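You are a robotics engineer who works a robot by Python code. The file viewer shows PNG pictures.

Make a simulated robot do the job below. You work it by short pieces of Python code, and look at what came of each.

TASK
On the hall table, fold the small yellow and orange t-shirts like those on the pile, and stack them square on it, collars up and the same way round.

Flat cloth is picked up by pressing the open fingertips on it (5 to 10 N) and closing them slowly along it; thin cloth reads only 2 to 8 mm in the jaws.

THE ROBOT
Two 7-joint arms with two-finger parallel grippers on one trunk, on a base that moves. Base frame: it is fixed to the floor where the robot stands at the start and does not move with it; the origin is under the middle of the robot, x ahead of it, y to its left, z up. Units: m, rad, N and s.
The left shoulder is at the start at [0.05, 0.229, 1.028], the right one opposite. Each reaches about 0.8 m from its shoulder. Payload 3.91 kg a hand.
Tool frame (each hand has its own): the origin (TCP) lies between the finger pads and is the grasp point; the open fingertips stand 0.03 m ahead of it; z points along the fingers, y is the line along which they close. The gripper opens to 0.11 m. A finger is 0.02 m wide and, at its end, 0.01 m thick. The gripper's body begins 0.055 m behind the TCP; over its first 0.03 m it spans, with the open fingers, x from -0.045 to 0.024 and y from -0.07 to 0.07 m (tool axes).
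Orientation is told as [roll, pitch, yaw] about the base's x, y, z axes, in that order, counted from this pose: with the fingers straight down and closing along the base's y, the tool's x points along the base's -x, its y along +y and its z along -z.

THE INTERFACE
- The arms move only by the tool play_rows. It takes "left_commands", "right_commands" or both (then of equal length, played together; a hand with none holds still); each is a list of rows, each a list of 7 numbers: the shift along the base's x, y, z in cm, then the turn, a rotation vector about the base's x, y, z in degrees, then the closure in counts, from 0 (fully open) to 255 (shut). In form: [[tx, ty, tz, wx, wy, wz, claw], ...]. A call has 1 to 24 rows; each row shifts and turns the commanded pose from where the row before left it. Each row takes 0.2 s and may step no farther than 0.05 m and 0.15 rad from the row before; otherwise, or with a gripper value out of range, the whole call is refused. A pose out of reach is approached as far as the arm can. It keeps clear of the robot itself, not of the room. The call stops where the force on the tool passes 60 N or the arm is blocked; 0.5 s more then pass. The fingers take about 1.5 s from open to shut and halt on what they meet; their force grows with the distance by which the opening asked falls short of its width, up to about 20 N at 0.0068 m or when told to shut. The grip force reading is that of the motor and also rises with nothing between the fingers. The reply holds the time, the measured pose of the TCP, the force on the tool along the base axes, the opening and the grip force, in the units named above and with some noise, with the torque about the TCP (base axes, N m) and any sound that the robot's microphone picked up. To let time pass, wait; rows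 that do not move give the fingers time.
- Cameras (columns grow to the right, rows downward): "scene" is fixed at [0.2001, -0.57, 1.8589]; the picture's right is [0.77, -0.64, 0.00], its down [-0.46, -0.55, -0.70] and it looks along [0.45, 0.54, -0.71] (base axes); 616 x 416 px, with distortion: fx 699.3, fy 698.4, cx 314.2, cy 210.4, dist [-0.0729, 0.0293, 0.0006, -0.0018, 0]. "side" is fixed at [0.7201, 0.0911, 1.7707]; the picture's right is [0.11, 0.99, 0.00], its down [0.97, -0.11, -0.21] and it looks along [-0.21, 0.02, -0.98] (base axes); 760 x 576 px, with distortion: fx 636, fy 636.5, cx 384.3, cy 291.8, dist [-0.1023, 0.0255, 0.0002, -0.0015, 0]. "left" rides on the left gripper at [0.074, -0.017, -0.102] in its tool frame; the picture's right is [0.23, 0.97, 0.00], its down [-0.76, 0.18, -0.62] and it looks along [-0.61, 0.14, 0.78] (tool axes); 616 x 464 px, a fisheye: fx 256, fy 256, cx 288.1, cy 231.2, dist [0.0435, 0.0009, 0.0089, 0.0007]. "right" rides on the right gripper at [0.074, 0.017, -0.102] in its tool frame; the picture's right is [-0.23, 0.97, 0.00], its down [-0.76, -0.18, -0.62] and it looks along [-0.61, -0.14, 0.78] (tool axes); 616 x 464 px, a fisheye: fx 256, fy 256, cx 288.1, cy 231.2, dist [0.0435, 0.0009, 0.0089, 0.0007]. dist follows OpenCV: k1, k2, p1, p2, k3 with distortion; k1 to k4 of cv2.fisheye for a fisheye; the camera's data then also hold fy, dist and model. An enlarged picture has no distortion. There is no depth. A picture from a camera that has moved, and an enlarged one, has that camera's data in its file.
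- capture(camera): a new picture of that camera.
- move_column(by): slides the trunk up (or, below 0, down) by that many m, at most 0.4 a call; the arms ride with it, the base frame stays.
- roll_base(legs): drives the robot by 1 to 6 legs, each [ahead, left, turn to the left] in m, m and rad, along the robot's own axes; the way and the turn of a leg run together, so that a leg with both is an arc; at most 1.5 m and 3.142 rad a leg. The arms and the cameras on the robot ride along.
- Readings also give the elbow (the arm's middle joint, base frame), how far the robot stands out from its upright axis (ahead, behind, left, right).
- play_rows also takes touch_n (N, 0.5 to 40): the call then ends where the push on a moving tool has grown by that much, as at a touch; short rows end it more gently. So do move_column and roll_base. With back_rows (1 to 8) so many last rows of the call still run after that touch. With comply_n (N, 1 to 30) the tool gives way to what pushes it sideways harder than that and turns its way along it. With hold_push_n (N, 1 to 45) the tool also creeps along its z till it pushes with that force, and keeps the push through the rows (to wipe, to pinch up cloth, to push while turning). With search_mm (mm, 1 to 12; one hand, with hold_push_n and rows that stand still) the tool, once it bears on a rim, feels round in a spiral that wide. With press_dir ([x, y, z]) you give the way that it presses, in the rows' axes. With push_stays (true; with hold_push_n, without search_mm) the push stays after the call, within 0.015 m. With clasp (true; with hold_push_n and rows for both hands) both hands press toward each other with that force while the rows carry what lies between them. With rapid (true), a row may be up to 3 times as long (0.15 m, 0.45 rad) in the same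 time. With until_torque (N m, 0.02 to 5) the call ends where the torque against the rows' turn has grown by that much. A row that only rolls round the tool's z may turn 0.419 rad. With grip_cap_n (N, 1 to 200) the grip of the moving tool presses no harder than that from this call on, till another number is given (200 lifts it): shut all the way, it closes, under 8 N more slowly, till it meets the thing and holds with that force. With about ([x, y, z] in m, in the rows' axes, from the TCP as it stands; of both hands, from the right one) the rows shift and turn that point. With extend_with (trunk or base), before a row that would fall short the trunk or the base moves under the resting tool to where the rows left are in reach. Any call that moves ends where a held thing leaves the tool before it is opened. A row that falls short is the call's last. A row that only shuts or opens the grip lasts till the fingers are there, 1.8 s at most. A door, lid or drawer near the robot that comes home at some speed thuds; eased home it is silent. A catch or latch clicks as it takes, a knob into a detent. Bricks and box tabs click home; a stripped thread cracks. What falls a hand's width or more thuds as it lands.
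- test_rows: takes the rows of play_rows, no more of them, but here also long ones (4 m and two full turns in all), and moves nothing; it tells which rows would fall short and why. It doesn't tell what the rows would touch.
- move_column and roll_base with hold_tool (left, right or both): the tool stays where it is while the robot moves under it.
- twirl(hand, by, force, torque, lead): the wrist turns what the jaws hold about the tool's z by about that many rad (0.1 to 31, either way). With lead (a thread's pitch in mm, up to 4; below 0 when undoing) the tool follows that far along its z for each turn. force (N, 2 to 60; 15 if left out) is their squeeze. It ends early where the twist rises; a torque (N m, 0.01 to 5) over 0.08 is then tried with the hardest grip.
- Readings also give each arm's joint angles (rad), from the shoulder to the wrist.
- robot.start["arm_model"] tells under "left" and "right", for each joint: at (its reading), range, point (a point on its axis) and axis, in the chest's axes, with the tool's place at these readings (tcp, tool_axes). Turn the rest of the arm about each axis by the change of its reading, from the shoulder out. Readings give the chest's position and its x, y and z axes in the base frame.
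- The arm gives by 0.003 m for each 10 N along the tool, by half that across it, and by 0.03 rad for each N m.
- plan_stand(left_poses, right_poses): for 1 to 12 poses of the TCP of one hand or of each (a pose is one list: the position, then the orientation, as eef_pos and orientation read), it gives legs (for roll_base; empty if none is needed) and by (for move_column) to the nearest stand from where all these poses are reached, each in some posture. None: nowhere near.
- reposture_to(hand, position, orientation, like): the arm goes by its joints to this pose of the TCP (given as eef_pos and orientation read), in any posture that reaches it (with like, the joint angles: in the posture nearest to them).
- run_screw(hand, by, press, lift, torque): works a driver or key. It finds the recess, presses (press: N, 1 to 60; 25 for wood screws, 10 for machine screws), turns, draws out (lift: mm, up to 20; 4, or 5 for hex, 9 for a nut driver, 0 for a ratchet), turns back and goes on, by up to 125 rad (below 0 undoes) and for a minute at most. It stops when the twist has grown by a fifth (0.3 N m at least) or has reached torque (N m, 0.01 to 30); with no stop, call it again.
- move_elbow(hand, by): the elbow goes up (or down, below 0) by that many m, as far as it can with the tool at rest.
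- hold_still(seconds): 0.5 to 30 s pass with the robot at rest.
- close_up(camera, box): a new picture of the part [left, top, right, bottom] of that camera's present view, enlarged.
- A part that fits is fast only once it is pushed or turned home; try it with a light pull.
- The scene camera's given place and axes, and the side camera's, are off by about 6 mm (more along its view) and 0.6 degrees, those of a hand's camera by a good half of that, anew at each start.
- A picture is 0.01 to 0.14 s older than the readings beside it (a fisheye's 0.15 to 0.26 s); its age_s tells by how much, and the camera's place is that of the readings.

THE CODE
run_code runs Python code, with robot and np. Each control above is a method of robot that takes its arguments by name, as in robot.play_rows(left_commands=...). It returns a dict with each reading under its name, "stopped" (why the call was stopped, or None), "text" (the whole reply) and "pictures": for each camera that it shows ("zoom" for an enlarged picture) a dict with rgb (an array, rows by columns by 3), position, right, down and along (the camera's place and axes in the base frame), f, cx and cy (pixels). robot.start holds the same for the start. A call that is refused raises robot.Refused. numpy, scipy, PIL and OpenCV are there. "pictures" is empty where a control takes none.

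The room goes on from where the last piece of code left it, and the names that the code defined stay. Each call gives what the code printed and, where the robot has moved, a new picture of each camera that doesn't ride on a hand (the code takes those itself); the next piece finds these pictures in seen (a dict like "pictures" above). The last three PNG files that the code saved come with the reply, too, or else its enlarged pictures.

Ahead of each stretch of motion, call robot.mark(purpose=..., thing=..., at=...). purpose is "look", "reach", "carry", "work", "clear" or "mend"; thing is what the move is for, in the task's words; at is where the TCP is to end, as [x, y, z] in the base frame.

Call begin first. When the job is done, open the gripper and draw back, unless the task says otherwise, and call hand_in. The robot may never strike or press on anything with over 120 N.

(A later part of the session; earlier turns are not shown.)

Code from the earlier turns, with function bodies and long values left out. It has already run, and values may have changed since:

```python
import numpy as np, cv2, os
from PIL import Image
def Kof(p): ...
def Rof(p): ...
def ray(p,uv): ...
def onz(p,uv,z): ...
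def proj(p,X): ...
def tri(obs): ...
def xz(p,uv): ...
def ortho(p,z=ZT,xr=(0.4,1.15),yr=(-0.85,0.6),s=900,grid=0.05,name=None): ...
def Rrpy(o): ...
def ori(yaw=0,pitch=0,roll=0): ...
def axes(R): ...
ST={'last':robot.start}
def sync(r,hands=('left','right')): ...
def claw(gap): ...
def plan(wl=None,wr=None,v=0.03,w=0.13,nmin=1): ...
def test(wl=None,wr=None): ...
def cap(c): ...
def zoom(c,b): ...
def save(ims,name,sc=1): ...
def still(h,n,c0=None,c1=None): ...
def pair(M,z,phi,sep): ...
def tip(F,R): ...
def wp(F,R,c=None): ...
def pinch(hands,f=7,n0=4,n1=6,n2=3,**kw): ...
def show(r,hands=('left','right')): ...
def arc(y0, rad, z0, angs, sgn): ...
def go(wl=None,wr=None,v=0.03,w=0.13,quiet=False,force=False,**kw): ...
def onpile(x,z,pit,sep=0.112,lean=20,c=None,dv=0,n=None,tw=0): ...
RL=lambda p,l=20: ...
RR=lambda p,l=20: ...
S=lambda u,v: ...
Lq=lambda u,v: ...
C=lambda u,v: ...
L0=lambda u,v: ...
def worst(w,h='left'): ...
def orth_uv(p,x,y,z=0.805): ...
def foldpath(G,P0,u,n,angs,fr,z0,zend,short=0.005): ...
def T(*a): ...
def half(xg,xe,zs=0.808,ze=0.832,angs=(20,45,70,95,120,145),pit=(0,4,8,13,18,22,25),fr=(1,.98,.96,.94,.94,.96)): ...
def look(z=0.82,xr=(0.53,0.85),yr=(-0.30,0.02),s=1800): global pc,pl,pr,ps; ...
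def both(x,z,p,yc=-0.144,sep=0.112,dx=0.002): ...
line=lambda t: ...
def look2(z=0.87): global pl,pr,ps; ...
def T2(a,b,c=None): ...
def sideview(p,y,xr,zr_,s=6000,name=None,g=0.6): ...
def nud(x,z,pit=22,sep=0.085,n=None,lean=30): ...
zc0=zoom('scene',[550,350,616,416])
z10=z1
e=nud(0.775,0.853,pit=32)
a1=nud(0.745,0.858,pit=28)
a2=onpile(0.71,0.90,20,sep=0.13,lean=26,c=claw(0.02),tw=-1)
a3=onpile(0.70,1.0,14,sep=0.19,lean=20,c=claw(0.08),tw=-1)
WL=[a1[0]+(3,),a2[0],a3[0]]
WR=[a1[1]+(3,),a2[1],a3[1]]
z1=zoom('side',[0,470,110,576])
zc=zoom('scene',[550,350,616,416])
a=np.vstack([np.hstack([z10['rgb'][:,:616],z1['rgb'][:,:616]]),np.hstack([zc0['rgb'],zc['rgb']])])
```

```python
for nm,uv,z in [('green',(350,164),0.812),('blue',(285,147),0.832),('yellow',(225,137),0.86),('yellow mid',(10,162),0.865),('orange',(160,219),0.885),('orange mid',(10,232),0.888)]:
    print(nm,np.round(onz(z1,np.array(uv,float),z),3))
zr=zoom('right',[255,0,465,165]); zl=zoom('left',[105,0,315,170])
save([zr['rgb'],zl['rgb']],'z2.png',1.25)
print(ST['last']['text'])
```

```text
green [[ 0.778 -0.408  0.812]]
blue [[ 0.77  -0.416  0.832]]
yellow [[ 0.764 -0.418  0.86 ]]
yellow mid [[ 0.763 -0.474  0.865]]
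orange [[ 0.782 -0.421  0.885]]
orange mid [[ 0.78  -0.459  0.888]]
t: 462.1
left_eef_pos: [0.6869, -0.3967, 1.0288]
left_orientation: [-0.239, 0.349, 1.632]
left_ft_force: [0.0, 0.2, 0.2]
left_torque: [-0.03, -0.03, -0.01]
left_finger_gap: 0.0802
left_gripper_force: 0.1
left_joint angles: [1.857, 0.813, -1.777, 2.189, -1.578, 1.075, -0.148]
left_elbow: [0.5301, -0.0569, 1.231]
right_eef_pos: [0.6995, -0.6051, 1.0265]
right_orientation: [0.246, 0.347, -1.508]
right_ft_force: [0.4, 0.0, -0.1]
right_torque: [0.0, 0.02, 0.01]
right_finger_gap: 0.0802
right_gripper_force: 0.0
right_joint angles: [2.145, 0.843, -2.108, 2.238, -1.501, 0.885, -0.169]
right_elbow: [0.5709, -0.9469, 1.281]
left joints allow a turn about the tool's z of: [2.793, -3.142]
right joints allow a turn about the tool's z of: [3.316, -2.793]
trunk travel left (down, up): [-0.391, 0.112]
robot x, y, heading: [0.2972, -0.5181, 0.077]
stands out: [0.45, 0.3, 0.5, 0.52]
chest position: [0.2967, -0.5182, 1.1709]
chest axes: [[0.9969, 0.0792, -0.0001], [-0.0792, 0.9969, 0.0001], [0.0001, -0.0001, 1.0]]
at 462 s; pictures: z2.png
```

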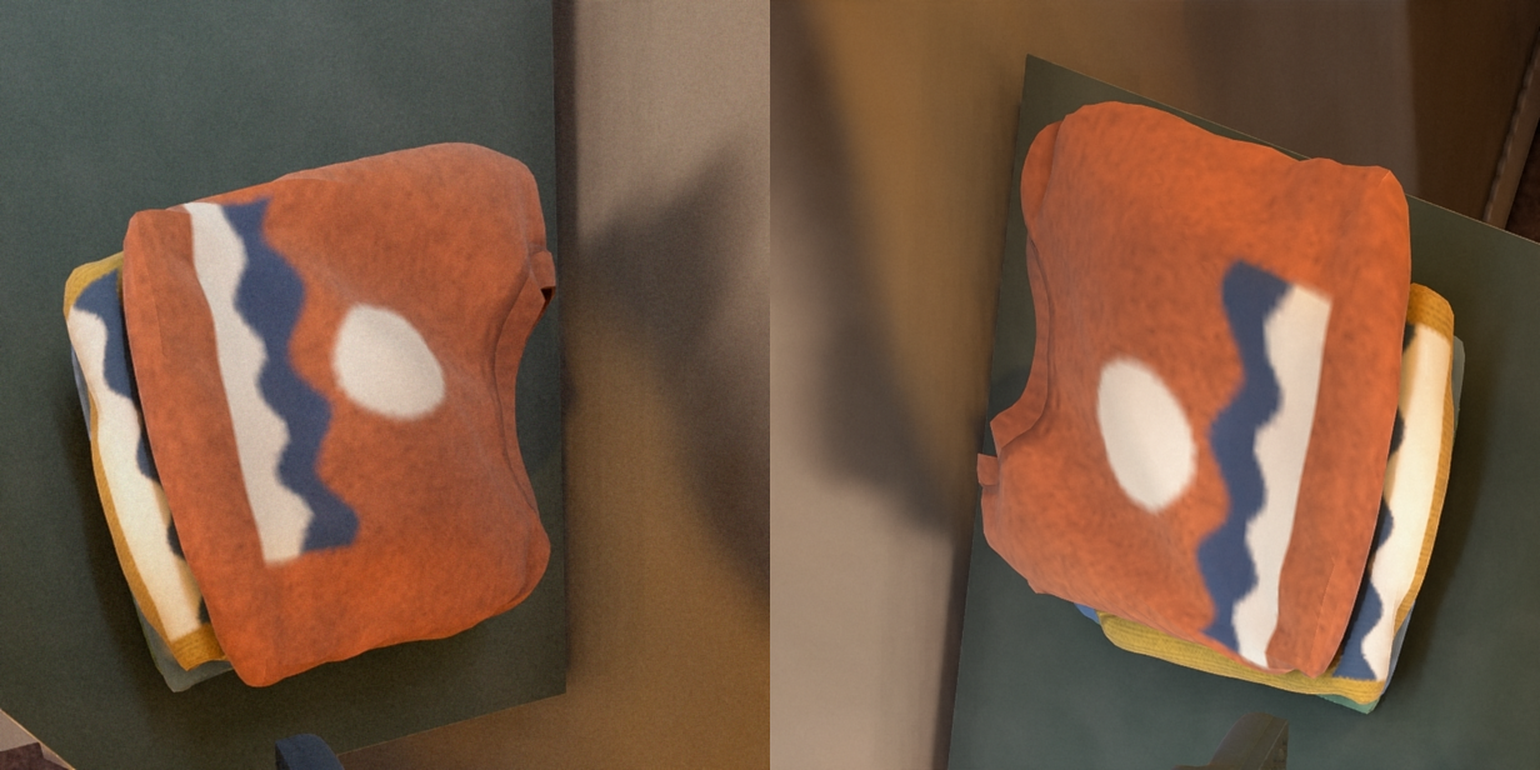

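Request:
hand_in()

```text
Handed in.
```

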